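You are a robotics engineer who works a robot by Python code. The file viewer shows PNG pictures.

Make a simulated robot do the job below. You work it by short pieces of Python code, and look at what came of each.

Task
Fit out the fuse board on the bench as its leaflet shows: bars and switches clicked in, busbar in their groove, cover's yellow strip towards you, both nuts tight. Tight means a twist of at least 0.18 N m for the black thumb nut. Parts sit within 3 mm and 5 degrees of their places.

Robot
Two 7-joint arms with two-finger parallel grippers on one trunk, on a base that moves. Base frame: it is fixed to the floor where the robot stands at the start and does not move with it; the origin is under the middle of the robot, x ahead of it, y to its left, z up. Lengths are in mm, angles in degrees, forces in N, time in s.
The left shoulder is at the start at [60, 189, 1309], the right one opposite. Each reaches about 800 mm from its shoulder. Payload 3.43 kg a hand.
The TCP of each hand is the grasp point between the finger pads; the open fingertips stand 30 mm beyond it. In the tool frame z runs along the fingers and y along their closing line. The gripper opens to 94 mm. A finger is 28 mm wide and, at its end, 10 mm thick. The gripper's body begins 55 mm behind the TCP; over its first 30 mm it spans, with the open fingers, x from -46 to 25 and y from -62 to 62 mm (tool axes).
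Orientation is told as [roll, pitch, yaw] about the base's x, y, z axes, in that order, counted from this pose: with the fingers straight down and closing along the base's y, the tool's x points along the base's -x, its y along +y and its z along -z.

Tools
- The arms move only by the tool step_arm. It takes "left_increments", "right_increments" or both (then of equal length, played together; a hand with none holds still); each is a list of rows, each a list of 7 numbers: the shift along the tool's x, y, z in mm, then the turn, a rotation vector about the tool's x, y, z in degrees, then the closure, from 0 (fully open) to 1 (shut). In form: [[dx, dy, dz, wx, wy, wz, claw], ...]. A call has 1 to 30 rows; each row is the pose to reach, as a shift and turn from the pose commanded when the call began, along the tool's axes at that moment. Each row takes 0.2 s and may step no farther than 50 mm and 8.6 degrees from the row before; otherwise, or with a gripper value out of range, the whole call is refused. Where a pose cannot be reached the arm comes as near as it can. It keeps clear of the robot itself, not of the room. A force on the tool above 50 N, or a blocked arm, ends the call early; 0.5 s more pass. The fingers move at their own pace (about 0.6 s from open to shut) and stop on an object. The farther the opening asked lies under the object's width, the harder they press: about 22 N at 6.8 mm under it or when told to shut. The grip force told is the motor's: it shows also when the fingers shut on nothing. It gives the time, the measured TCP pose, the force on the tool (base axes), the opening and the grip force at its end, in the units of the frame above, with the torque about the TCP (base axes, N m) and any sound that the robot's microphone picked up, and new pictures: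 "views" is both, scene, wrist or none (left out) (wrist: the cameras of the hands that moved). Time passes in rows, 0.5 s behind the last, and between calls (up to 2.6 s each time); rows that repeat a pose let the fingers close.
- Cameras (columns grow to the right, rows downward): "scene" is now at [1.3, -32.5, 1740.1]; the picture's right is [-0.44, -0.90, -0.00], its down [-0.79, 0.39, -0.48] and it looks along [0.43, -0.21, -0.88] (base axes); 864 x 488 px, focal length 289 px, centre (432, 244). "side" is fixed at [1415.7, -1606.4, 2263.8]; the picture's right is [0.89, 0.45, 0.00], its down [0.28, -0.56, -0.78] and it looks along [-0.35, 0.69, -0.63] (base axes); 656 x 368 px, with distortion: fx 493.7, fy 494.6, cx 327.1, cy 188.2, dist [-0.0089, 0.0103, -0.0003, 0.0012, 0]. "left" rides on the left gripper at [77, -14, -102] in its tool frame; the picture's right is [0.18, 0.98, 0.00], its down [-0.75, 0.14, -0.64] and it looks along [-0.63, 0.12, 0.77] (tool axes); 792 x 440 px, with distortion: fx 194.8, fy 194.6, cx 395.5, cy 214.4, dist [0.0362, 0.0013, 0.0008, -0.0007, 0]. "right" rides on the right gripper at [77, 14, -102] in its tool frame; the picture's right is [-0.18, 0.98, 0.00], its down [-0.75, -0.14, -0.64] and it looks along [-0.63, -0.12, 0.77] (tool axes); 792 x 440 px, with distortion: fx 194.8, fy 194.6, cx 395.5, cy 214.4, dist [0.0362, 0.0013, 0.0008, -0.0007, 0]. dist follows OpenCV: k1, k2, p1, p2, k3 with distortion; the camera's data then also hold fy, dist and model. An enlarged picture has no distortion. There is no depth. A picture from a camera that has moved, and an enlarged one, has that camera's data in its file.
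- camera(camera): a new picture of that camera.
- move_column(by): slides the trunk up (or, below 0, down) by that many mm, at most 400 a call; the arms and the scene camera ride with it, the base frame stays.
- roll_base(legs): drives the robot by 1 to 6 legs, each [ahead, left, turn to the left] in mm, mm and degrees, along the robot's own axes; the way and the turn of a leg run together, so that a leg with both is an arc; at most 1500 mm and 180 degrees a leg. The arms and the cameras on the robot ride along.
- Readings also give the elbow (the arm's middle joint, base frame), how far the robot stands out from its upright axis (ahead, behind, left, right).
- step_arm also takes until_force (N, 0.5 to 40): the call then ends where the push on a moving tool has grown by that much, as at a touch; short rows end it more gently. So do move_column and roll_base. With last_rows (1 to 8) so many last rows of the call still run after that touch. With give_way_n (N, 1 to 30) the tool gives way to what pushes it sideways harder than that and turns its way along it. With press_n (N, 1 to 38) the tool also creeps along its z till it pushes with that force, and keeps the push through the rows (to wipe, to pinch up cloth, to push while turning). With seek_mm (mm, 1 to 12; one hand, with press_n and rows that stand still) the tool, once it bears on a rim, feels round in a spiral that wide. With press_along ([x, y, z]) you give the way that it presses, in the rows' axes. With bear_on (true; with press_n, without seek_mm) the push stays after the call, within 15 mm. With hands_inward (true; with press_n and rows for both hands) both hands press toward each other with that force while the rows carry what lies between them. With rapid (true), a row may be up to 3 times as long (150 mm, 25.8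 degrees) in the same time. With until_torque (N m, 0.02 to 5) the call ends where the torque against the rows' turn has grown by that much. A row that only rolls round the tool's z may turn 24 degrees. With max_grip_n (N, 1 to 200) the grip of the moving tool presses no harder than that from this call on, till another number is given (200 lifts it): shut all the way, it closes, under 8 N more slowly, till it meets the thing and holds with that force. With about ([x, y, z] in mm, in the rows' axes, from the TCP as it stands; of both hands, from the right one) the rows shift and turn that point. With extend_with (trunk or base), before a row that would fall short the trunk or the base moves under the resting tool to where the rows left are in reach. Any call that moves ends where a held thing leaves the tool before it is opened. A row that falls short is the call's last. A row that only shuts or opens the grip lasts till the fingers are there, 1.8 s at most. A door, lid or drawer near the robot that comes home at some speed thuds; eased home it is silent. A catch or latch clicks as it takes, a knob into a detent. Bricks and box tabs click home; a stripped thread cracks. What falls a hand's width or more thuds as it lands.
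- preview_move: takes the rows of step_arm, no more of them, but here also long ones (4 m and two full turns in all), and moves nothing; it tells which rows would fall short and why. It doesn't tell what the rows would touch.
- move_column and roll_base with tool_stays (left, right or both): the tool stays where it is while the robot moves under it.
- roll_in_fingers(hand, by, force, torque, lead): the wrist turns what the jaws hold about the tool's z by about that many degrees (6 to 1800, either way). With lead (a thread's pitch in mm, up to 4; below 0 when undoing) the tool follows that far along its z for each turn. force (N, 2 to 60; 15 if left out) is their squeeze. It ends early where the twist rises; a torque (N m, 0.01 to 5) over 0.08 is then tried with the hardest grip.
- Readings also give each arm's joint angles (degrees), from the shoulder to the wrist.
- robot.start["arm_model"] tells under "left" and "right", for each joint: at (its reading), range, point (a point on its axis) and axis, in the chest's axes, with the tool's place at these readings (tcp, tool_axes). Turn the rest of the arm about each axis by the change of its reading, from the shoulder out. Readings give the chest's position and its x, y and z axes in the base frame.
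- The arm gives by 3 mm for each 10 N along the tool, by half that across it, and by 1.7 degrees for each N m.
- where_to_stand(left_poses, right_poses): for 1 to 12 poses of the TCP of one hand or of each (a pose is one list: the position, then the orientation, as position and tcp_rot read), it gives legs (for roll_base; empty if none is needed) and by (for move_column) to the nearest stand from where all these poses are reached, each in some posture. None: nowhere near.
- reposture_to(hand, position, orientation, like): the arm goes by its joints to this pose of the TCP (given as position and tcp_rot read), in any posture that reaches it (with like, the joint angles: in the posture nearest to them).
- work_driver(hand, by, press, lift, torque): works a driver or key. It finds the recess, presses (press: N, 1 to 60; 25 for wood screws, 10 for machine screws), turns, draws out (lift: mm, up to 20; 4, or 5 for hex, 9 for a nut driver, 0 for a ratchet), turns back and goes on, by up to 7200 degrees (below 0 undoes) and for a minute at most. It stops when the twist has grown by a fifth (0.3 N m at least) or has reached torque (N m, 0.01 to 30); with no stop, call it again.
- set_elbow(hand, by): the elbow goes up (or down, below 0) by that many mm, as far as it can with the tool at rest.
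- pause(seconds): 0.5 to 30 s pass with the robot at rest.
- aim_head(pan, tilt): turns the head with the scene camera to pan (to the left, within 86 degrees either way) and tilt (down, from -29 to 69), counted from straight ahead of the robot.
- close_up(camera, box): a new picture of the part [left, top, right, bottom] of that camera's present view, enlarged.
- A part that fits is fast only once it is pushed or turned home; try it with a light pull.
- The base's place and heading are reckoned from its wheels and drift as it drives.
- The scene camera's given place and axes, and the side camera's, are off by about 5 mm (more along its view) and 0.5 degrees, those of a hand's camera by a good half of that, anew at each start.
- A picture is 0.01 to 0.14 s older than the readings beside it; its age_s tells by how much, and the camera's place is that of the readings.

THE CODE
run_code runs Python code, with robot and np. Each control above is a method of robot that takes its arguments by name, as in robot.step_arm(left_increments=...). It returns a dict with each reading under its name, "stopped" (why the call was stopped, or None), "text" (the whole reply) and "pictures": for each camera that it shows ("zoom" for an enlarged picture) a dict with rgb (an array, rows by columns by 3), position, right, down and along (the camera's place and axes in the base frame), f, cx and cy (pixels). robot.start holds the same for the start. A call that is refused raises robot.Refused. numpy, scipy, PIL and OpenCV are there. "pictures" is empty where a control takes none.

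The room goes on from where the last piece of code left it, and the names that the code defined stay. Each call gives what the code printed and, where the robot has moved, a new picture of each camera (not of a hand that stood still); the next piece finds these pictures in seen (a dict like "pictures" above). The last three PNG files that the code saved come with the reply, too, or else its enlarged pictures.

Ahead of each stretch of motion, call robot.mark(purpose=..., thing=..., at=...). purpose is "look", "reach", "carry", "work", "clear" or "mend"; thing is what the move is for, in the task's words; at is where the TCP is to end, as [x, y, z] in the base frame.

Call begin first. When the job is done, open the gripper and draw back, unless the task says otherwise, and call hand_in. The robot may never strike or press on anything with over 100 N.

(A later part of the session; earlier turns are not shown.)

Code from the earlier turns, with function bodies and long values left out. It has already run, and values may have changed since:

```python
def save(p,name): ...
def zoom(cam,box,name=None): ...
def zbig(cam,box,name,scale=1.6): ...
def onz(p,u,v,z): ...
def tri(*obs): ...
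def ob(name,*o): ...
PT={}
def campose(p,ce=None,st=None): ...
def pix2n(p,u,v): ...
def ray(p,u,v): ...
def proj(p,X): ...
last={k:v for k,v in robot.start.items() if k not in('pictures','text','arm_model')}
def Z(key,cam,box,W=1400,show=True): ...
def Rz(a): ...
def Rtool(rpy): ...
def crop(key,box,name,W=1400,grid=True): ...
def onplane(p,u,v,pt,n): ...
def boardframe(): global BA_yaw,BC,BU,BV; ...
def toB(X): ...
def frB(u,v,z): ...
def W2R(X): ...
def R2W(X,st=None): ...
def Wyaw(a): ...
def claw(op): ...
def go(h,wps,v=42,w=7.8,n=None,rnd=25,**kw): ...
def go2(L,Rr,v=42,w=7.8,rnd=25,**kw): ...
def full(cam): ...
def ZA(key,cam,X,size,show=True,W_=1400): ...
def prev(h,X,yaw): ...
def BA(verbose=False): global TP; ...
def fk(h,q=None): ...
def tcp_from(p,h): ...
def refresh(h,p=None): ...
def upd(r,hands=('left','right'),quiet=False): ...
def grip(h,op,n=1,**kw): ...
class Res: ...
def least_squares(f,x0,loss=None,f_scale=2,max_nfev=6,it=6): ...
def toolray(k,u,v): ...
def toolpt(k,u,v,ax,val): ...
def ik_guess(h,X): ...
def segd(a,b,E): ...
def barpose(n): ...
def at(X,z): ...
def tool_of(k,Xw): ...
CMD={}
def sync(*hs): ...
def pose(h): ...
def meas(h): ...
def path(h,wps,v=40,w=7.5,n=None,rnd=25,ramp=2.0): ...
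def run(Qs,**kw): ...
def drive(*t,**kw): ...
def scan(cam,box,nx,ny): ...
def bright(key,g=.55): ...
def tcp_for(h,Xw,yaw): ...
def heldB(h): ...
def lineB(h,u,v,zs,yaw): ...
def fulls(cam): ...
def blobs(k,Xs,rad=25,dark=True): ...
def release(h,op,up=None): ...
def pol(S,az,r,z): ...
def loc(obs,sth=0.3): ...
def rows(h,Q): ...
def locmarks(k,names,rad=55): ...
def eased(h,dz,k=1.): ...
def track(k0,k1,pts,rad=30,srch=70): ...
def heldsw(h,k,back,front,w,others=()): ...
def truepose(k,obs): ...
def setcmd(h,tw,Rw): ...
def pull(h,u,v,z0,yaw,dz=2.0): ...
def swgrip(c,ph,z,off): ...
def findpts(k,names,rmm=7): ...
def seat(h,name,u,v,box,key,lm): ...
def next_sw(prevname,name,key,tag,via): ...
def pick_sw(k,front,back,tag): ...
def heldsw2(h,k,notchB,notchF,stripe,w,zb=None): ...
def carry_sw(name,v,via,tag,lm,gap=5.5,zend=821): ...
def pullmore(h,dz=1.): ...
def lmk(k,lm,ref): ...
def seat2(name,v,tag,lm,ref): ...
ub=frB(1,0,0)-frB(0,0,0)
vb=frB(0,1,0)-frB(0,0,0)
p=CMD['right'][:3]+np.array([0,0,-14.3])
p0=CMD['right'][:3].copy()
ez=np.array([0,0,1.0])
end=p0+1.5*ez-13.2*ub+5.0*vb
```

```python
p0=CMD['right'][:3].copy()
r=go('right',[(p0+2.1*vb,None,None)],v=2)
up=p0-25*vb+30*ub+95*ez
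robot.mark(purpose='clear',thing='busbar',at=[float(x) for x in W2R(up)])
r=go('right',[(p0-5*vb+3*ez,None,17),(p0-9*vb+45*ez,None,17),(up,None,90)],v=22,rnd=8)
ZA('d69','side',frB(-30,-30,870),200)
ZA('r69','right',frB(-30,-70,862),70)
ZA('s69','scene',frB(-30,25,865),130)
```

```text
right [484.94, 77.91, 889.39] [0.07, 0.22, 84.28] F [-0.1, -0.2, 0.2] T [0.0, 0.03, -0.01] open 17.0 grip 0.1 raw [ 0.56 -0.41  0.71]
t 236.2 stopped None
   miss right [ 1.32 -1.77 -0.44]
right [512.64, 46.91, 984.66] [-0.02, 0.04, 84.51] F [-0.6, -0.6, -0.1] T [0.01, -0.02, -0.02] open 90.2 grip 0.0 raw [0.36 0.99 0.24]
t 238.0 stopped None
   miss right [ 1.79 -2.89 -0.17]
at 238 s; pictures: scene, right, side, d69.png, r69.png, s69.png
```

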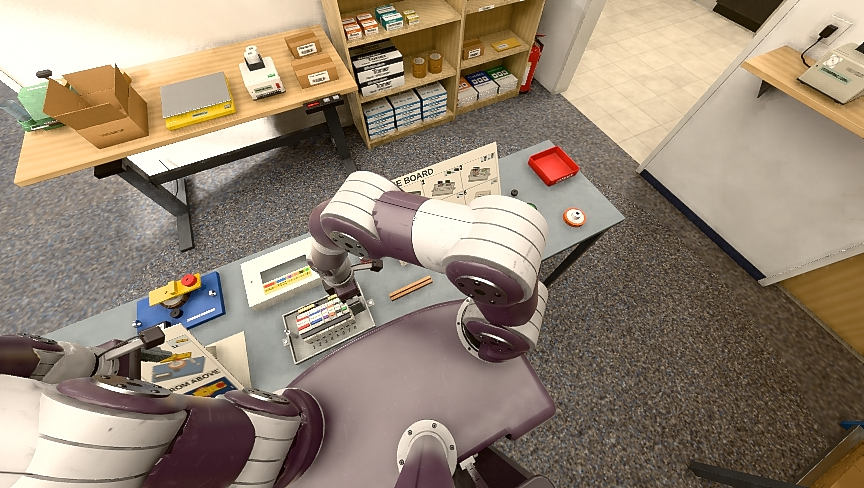

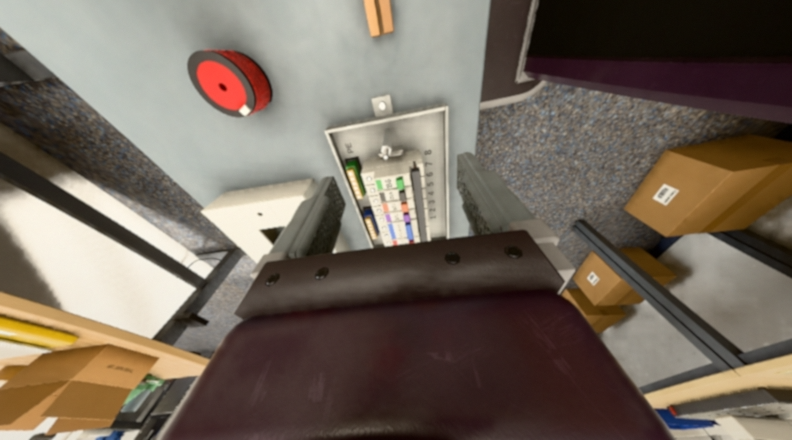

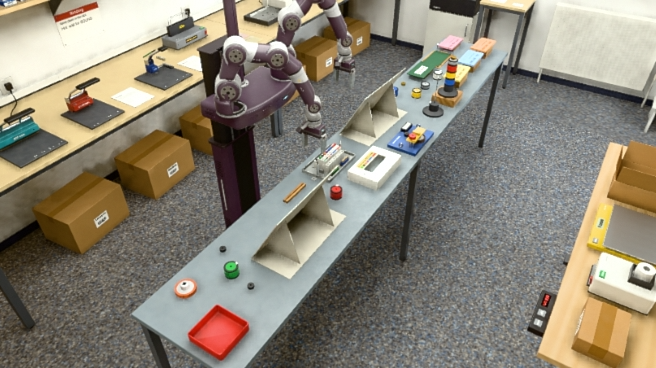

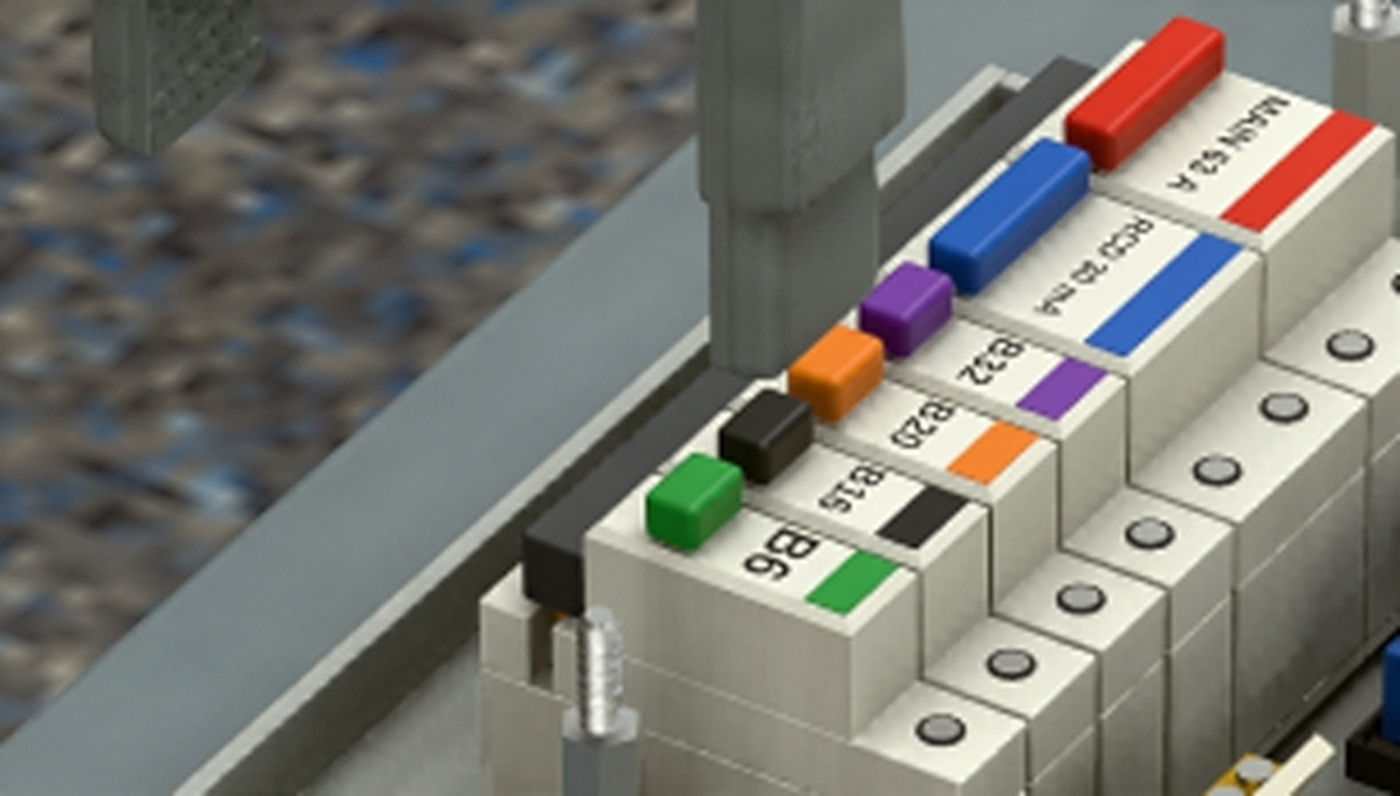

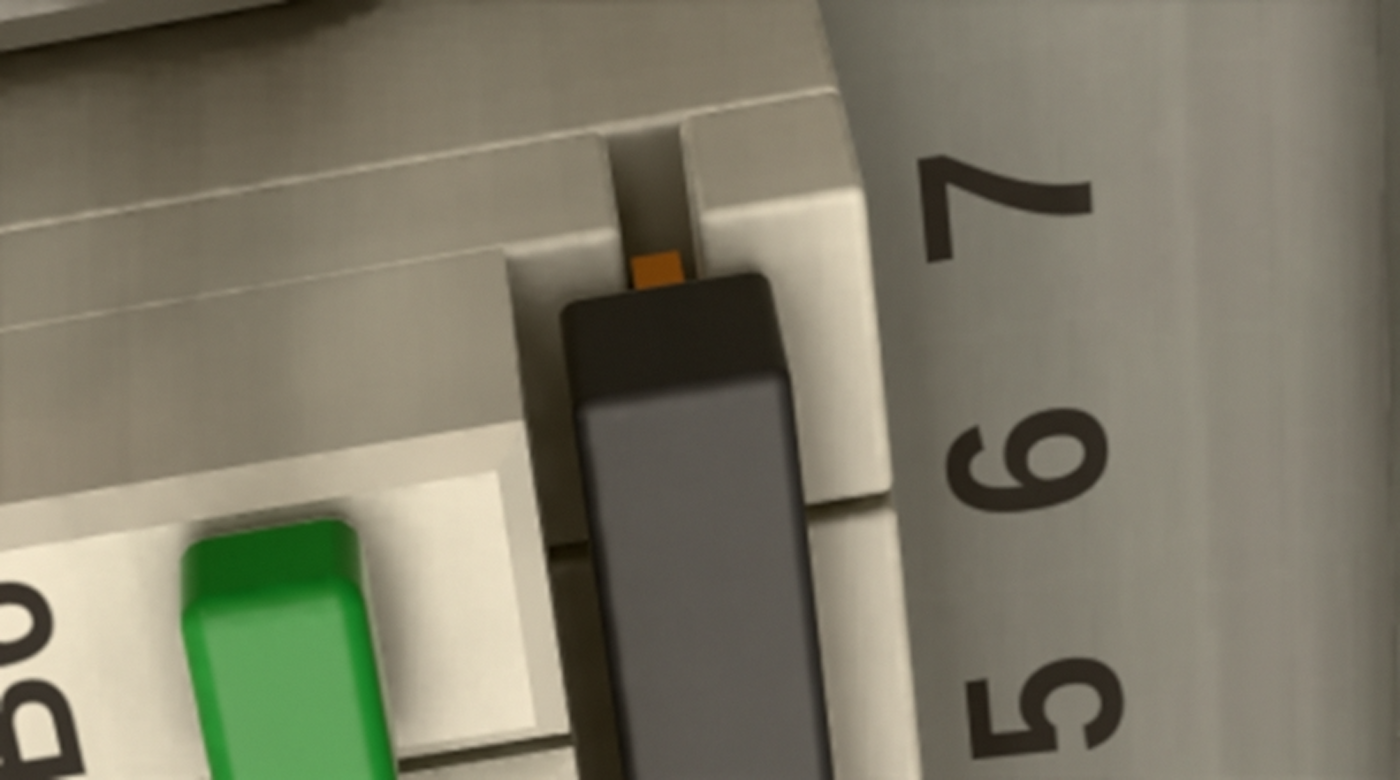

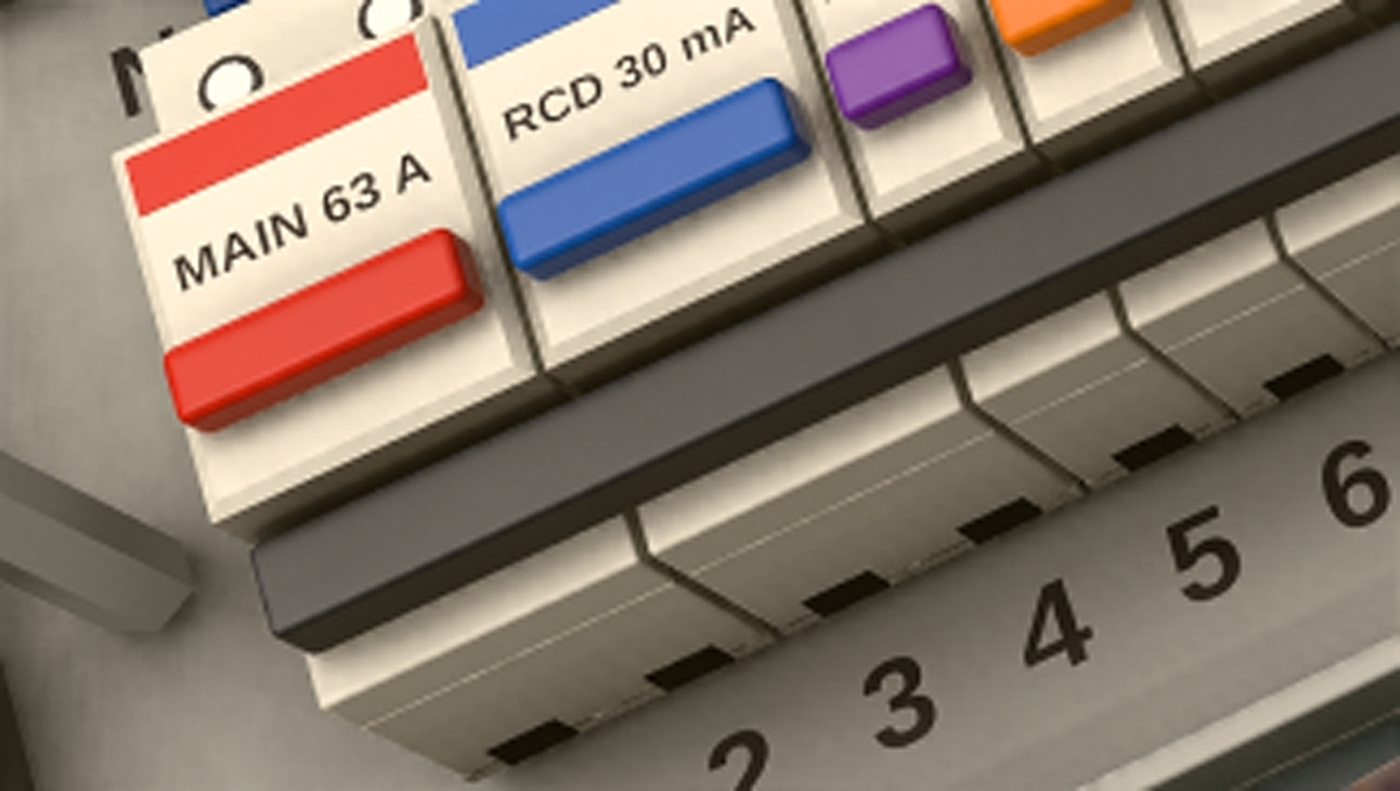

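```python
print([np.round(toB(onz('s69',*uv,867.6)),2)[:2] for uv in [(251,543),(273,631)]])
print('right cam: shoulder corner',np.round(toB(onz('r69',862,186,856.7)),2),np.round(toB(onz('r69',700,211,856.7)),2),'bar corner',np.round(toB(onz('r69',766,270,856.7)),2),np.round(toB(onz('r69',562,302,856.7)),2))
ZA('s70','scene',frB(0,0,865),330)
ZA('d70','side',frB(0,0,865),300)
ZA('r70','right',frB(0,-70,862),200)
```

```text
[array([-24.44,  72.34]), array([-34.86,  72.56])]
right cam: shoulder corner [-39.78 -76.87 856.7 ] [-31.56 -76.95 856.7 ] bar corner [-34.54 -73.13 856.7 ] [-24.03 -73.19 856.7 ]
at 238 s; pictures: s70.png, d70.png, r70.png
```

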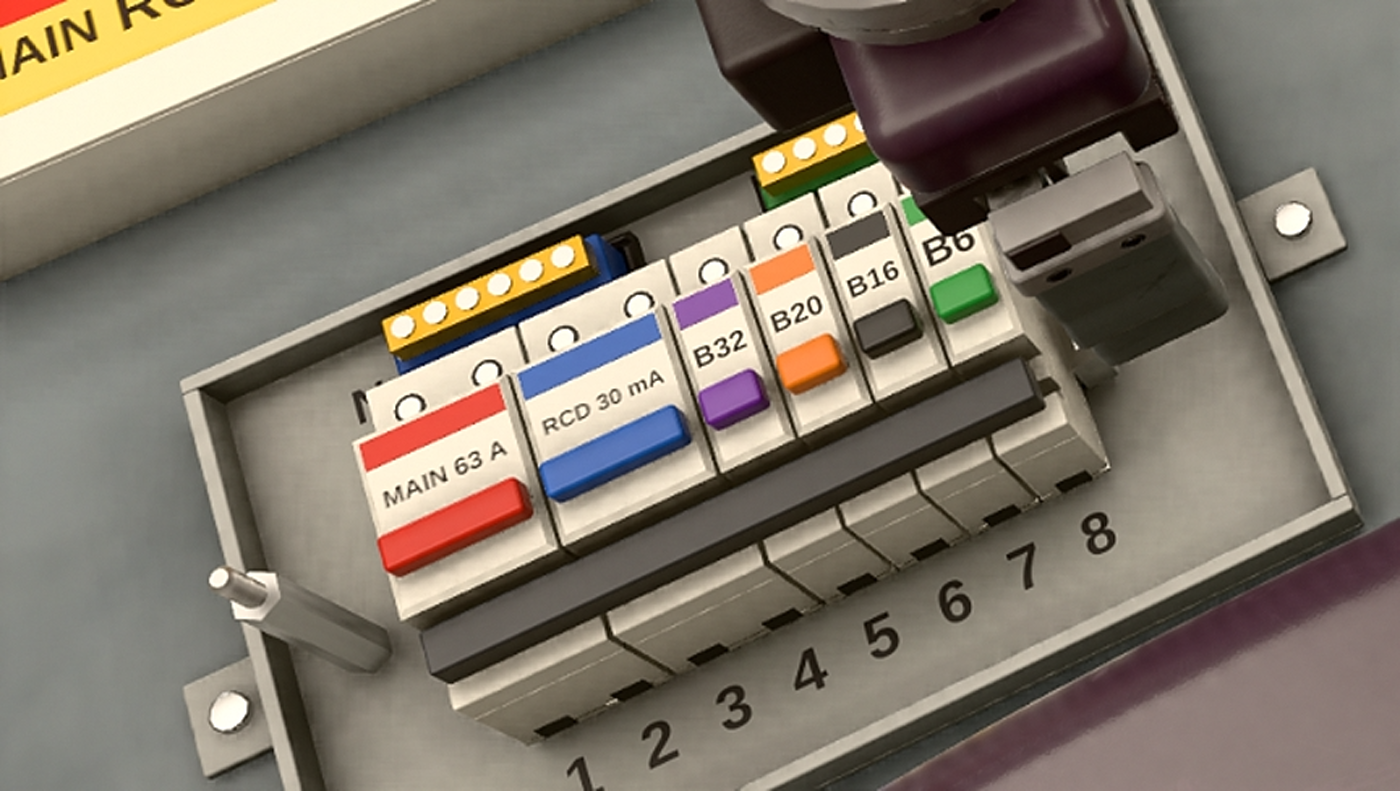

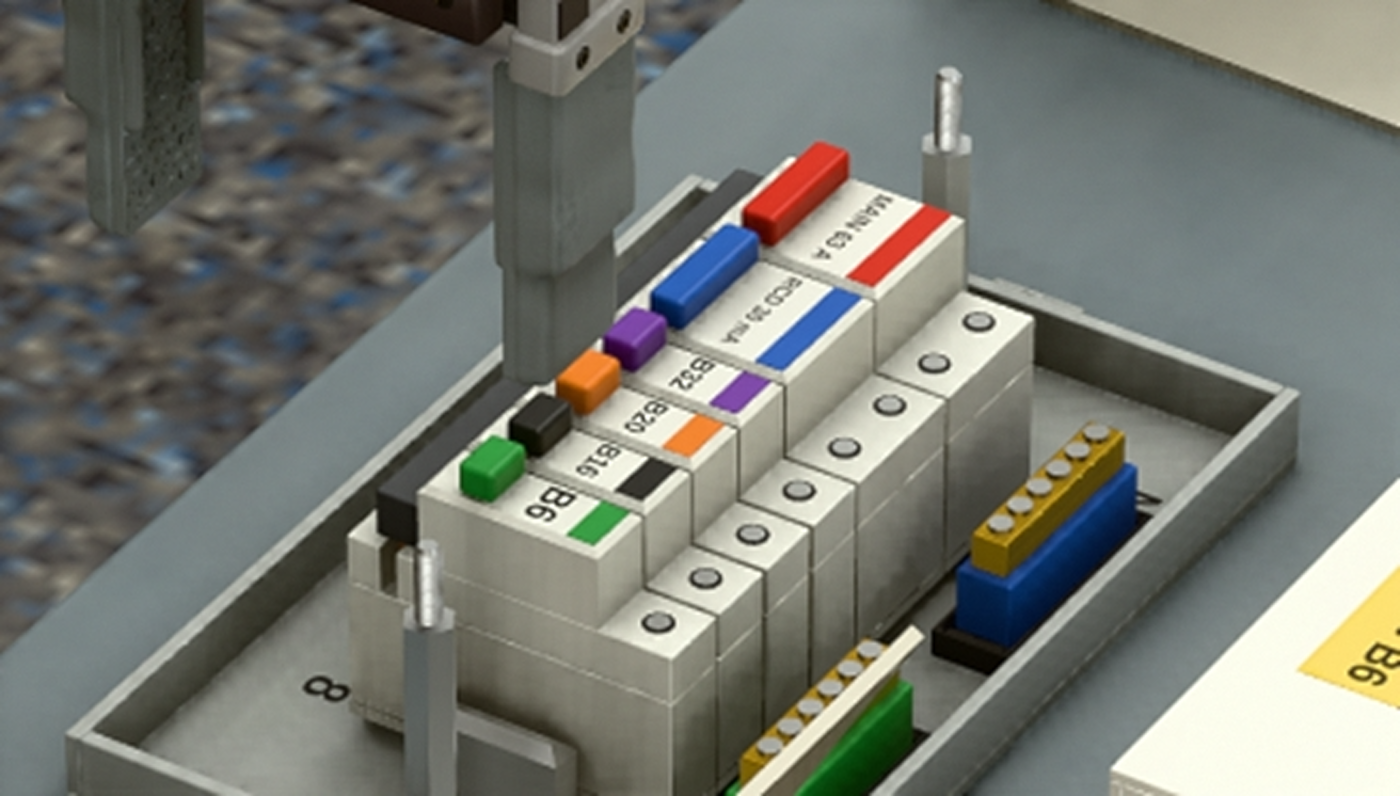

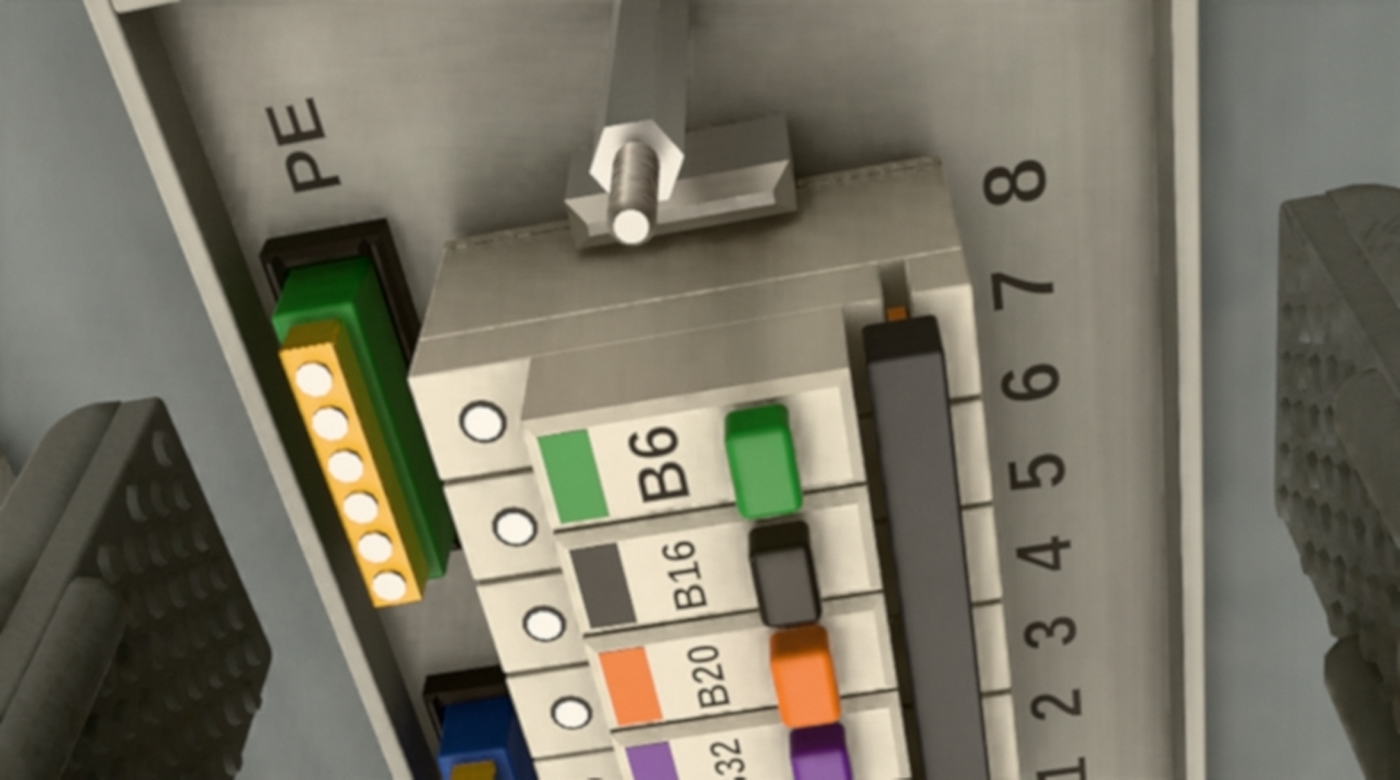

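```python
f=lambda k,u,v,z: np.round(toB(onz(k,u,v,z)),2)[:2]
print('bar',f('s70',419,633,867.6),f('s70',429,674,867.6),f('s70',1023,357,867.6),f('s70',1037,394,867.6))
print('row',f('s70',452,707,855.6),f('s70',1069,417,855.6))
print('stud',f('s70',218,578,887.3),'ears',f('s70',229,711,806.4),f('s70',1293,219,806.4),'rim',f('s70',180,383,819.9),f('s70',1352,507,819.9))
print('r: stud',f('r70',631,227,888.3),'bar',f('r70',863,326,856.7),f('r70',936,314,856.7),'row',f('r70',971,283,856.7),f('r70',411,375,856.7))
ZA('s71','scene',[755,206,840],380)
ZA('d71','side',[755,206,840],380)
ZA('s72','scene',[620,-330,930],520)
```

```text
bar [-24.97  72.69] [-34.97  72.95] [-25.41 -71.52] [-35.29 -71.63]
row [-40.34  73.68] [-39.72 -75.11]
stud [ -0.19 104.15] ears [ -0.5 136.8] [   0.26 -137.79] rim [ 78.79 124.84] [ -79.43 -125.64]
r: stud [   1.32 -106.53] bar [-24.12 -73.07] [-34.53 -73.09] row [-39.82 -76.92] [ 41.42 -76.88]
at 238 s; pictures: s71.png, d71.png, s72.png
```

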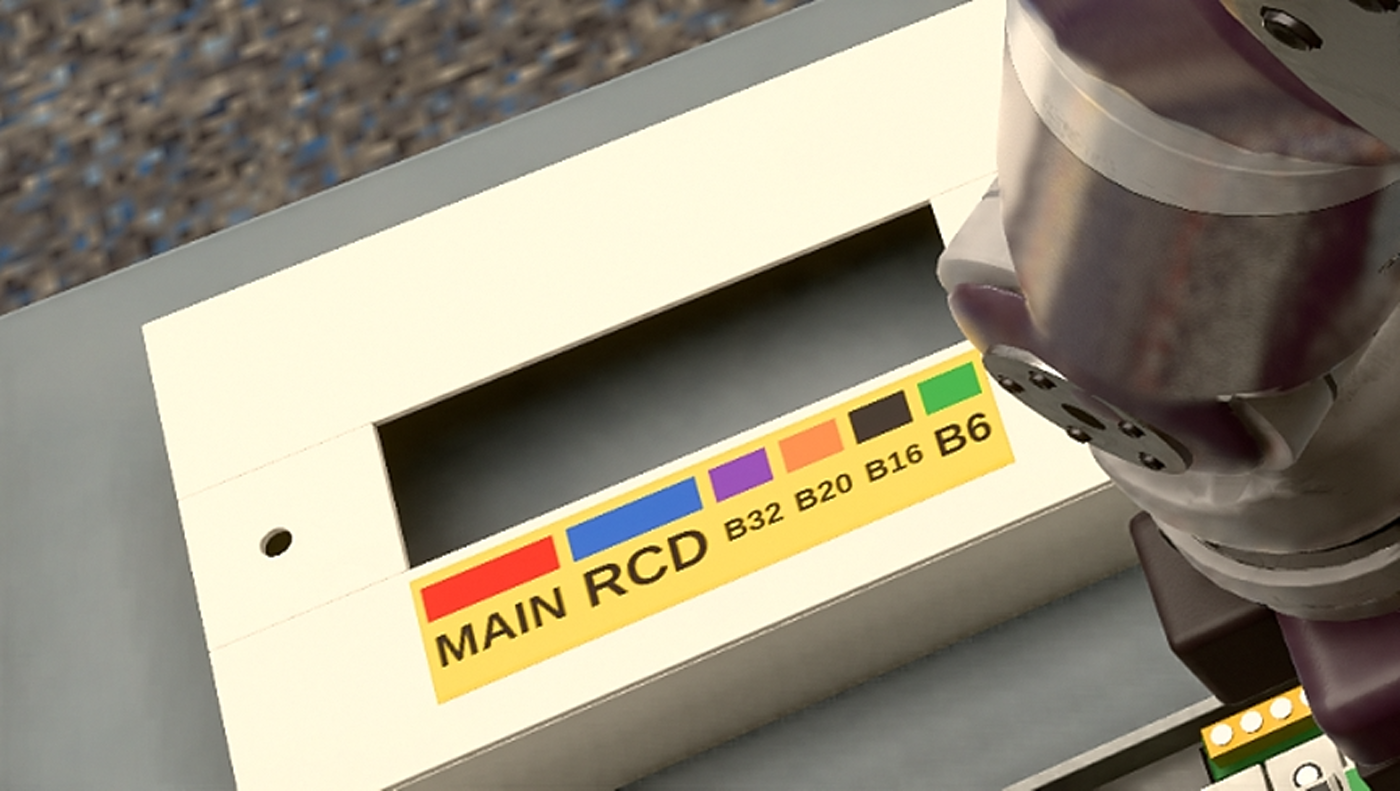

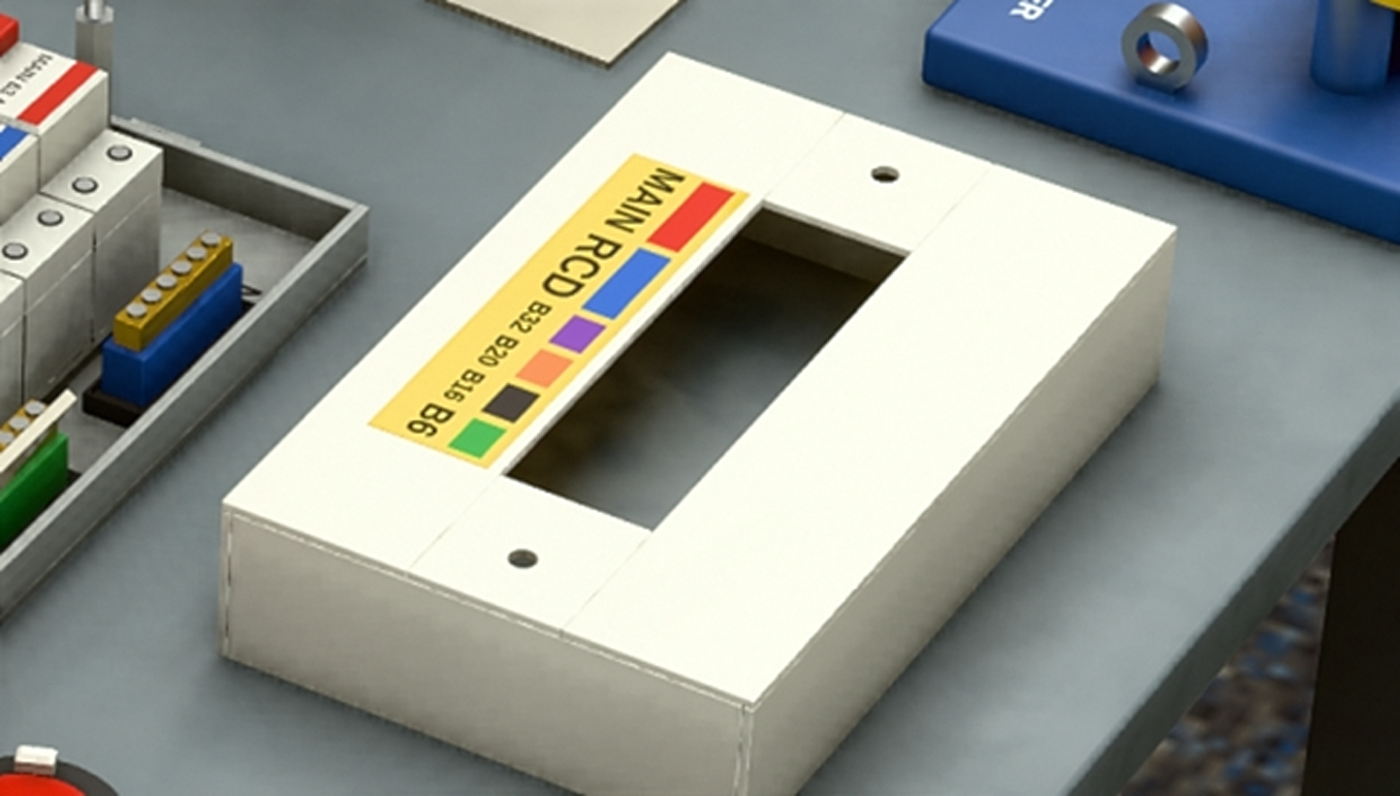

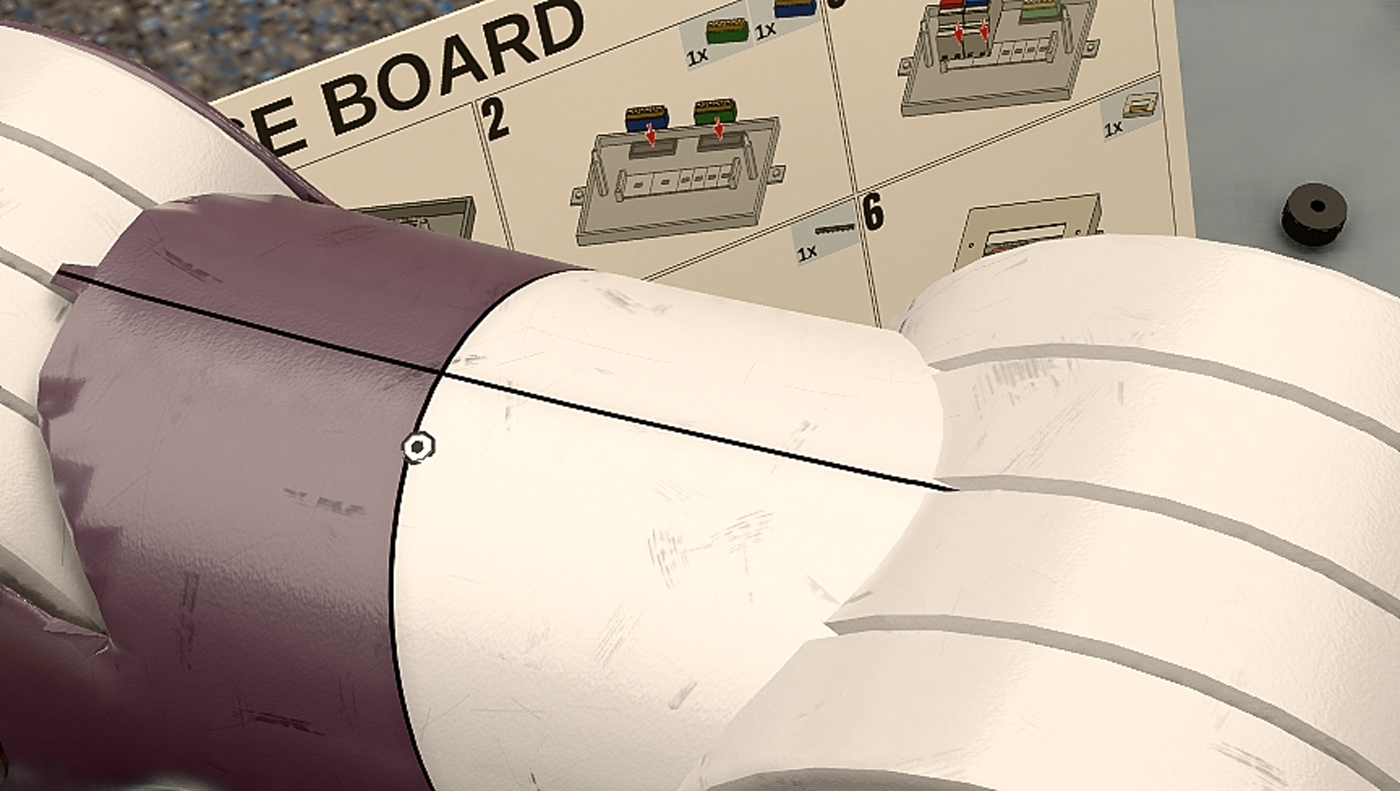

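```python
CC=(PT['covHL']+PT['covHR'])/2; print(CC)
robot.mark(purpose='reach',thing='cover',at=[float(x) for x in W2R(at(CC-139*vb,848))])
r=drive((215,172,-5.6))
print(last['robot x, y, heading'],last['left_position'],last['right_position'])
ZA('s73','scene',[640,180,840],640)
```

```text
[755.32 206.49 853.36]
left [515.49, 549.86, 1134.28] [0.03, -0.2, 83.79] F [-0.3, -0.5, 0.2] T [0.02, 0.01, 0.01] open 78.7 grip 0.0 raw [1.91 0.54 1.82]
right [544.2, 179.62, 985.0] [-0.01, 0.08, 84.45] F [0.1, -0.1, -0.4] T [-0.02, 0.05, -0.02] open 90.2 grip 0.0 raw [0.1  0.38 0.2 ]
t 240.0 stopped None
[214.7, 171.9, -5.9] [515.49, 549.86, 1134.28] [544.2, 179.62, 985.0]
at 240 s; pictures: scene, right, left, side, s73.png
```

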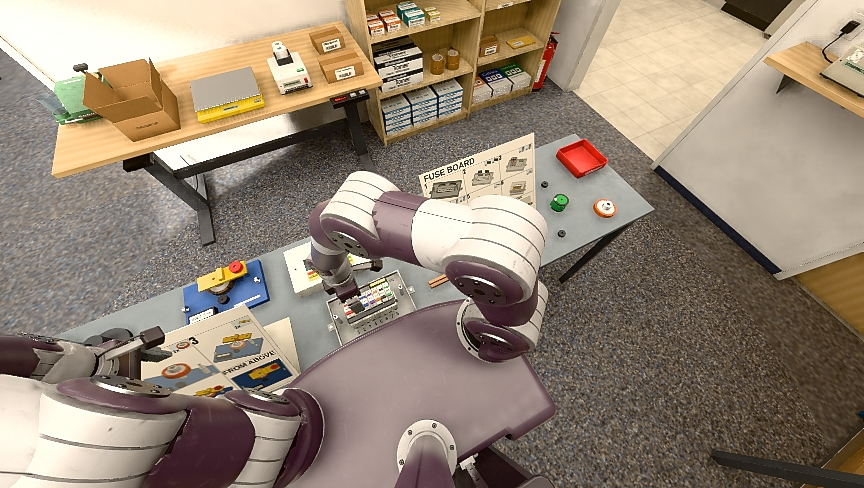

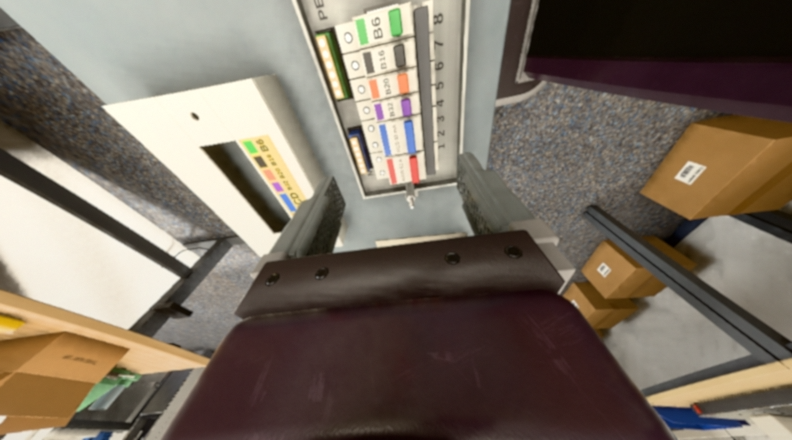

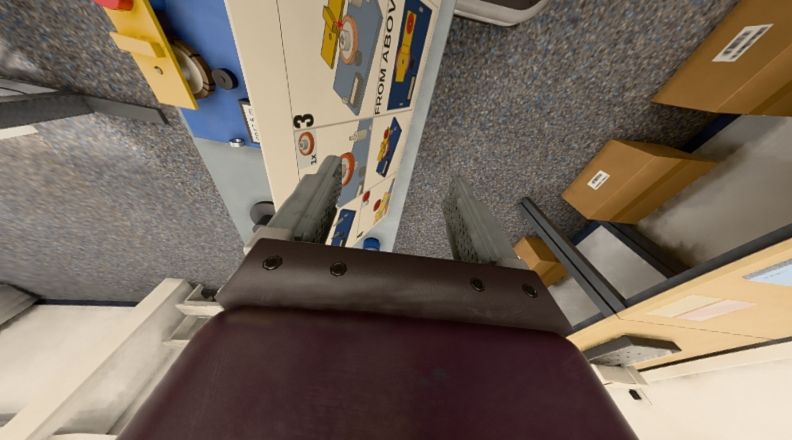

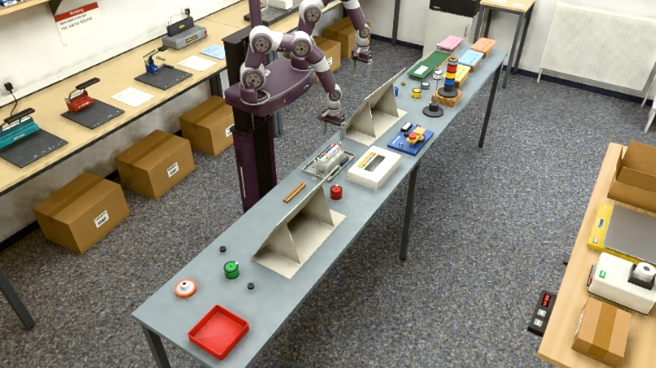

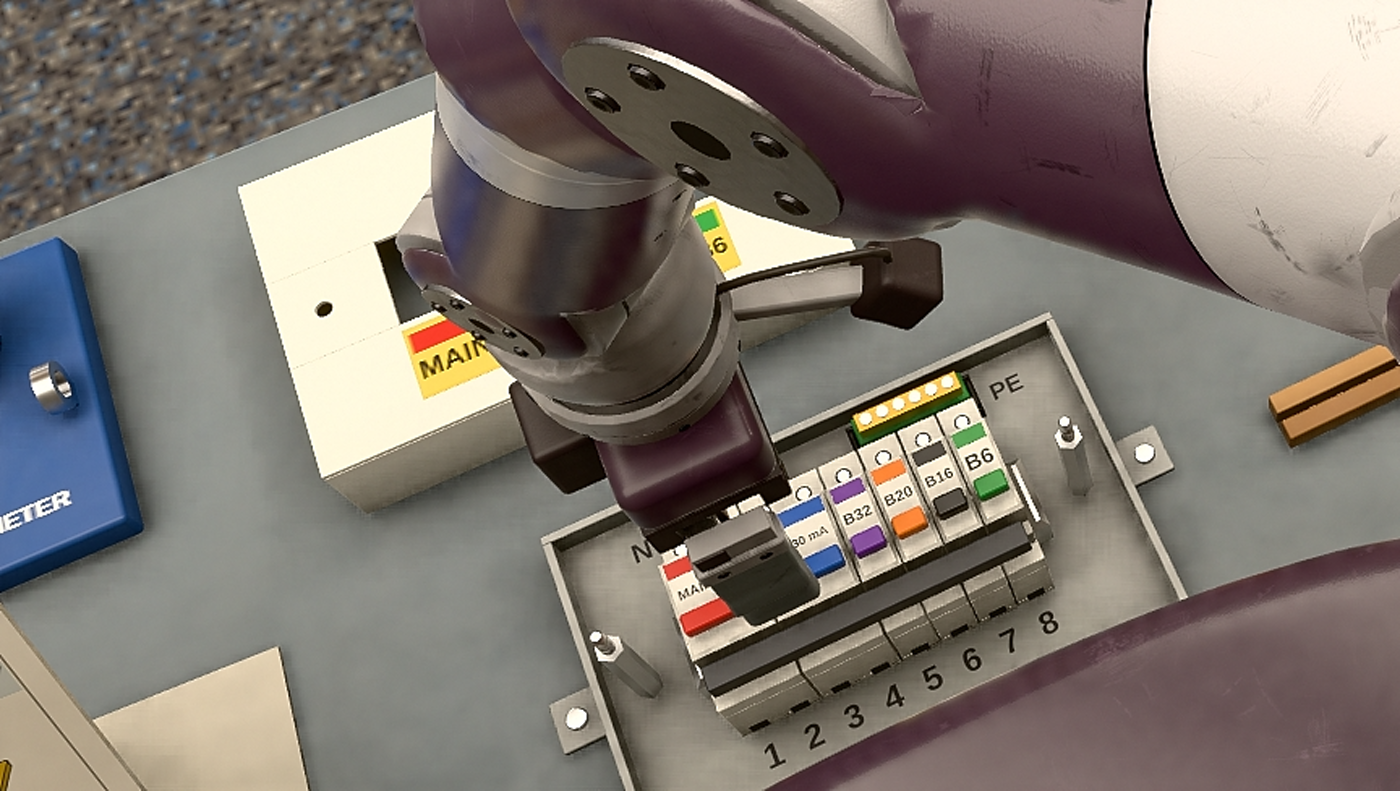

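```python
loc([('postL','s73',596,637),('postR','s73',1064,422),('covHL','s73',323,309),('covFL','s73',323,479),('covBL','s73',238,186),('earR','s73',1144,453),('n8','s73',1049,622),('n5','s73',933,679),('cBL','s73',541,540),('cBR','s73',1050,313)])
refresh('left'); refresh('right')
print(CMD)
d=PT['covHL']-PT['covHR']; Yc=np.degrees(np.arctan2(d[1],d[0])); vc=d/np.linalg.norm(d); vc[2]=0; uc=np.array([vc[1],-vc[0],0]); print(Yc,np.linalg.norm(d))
TL=at(CC+149*vc,905); TR=at(CC-149*vc,905)
print(TL,TR)
print(prev('left',at(TL,846),Yc)); print(prev('right',at(TR,846),Yc))
```

```text
drift [ 0.1  -0.58  0.09] shift at points [0.79 2.1 ] max res 0.9959931036102034
{'left': array([ 515.49,  549.86, 1134.28,    0.03,   -0.2 ,   83.79]), 'right': array([544.2 , 179.62, 985.  ,  -0.01,   0.08,  84.45])}
84.37737986069446 207.85813477774167
[769.92 354.78 905.  ] [740.72  58.21 905.  ]
every row is in reach
every row is in reach
at 240 s; pictures: scene, side, 469_zoom.png, 470_zoom.png
```

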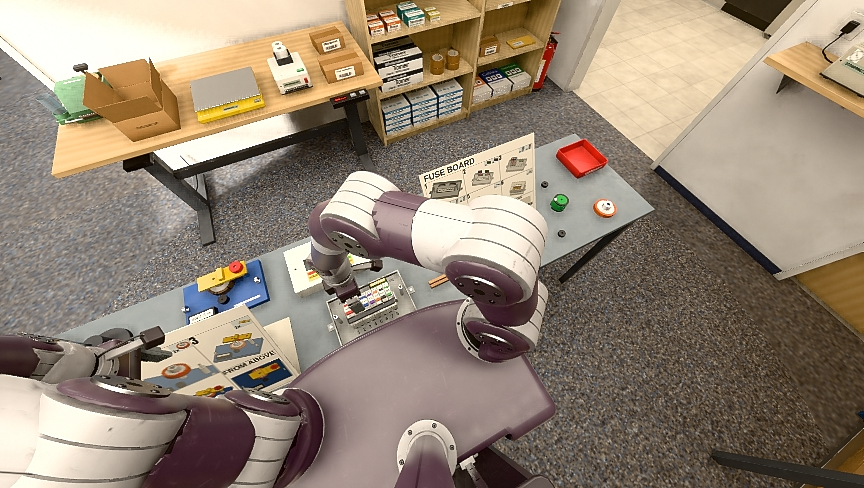

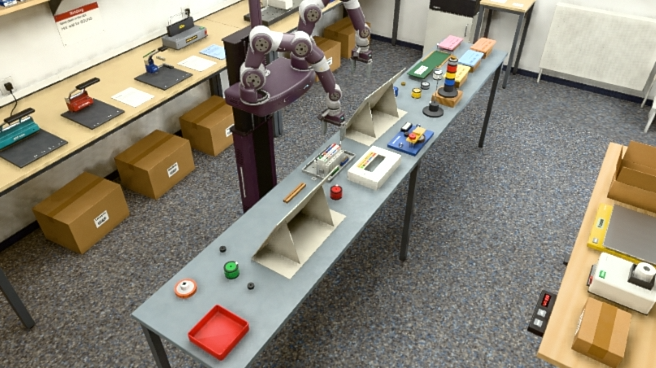

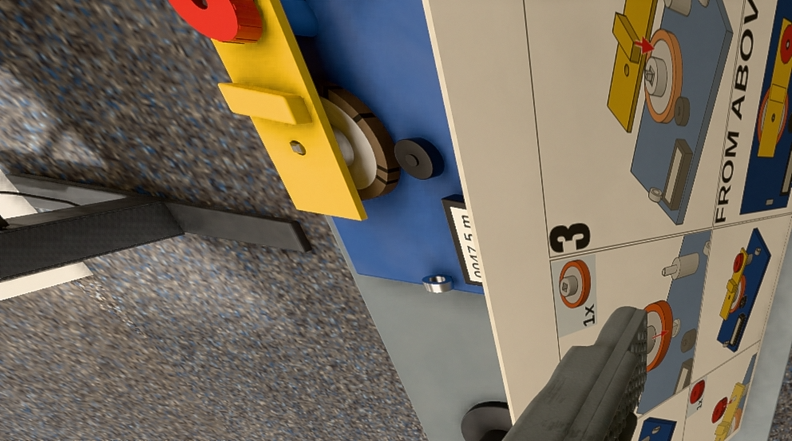

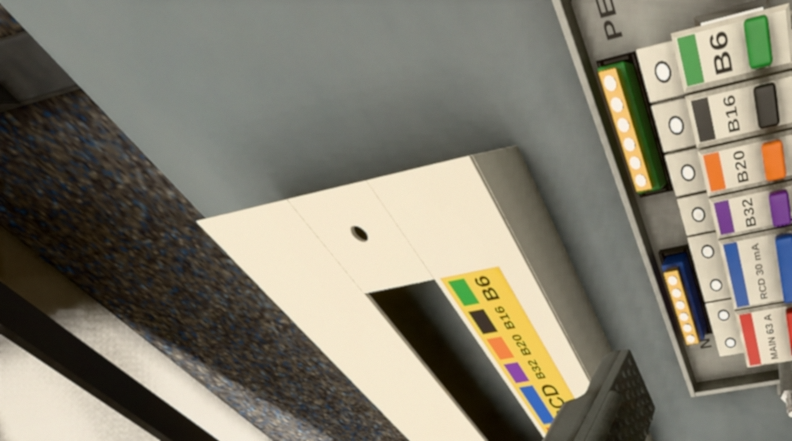

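```python
for uv in [(845,183),(900,172),(960,160),(1075,400),(1147,411),(855,425),(820,450),(865,600),(880,770),(1200,680)]:
    print(uv,np.round(toolpt('r65',*uv,0,14),1),np.round(toolpt('r65',*uv,0,12),1))
robot.mark(purpose='reach',thing='cover',at=[float(x) for x in W2R(at(CC-139*vc,860))])
r=go2([((600,375,1130),Yc,76),((745,356,1025),Yc,76),(TL,Yc,76)],[((715,66,960),Yc,76),(TR,Yc,76)],rnd=45)
Z('r74','right',[200,20,600,260]); Z('l74','left',[196,0,596,260]); ZA('d74','side',[755,206,860],420)
```

```text
(845, 183) [14.   6.2 29.6] [12.   6.  33.9]
(900, 172) [14.   9.3 29.8] [12.   9.2 34.1]
(960, 160) [14.  12.8 30. ] [12.  12.7 34.3]
(1075, 400) [14.  16.6  2.3] [12.  16.7  5.6]
(1147, 411) [14.  19.8  0.2] [12.  20.   3.5]
(855, 425) [14.   6.   3.2] [12.   5.8  6.6]
(820, 450) [14.   4.3  1.4] [12.   4.   4.8]
(865, 600) [ 14.    6.1 -11.7] [12.   5.8 -8.8]
(880, 770) [ 14.    6.3 -23.8] [ 12.    6.1 -21.3]
(1200, 680) [ 14.   19.5 -21. ] [ 12.   19.7 -18.3]
left [769.76, 355.19, 905.96] [0.08, -0.03, 84.39] F [0.1, -0.9, 0.1] T [-0.03, 0.0, 0.03] open 75.7 grip 0.0 raw [0.84 1.11 0.54]
right [740.6, 56.28, 903.12] [0.26, 0.01, 84.69] F [0.2, 0.0, 0.4] T [0.0, -0.02, 0.0] open 76.9 grip 0.1 raw [ 0.4   1.12 -0.52]
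t 243.2 stopped None
   miss left [-0.16  0.41  0.96]
   miss right [-0.12 -1.93 -1.88]
at 243 s; pictures: scene, right, left, side, r74.png, l74.png, d74.png
```

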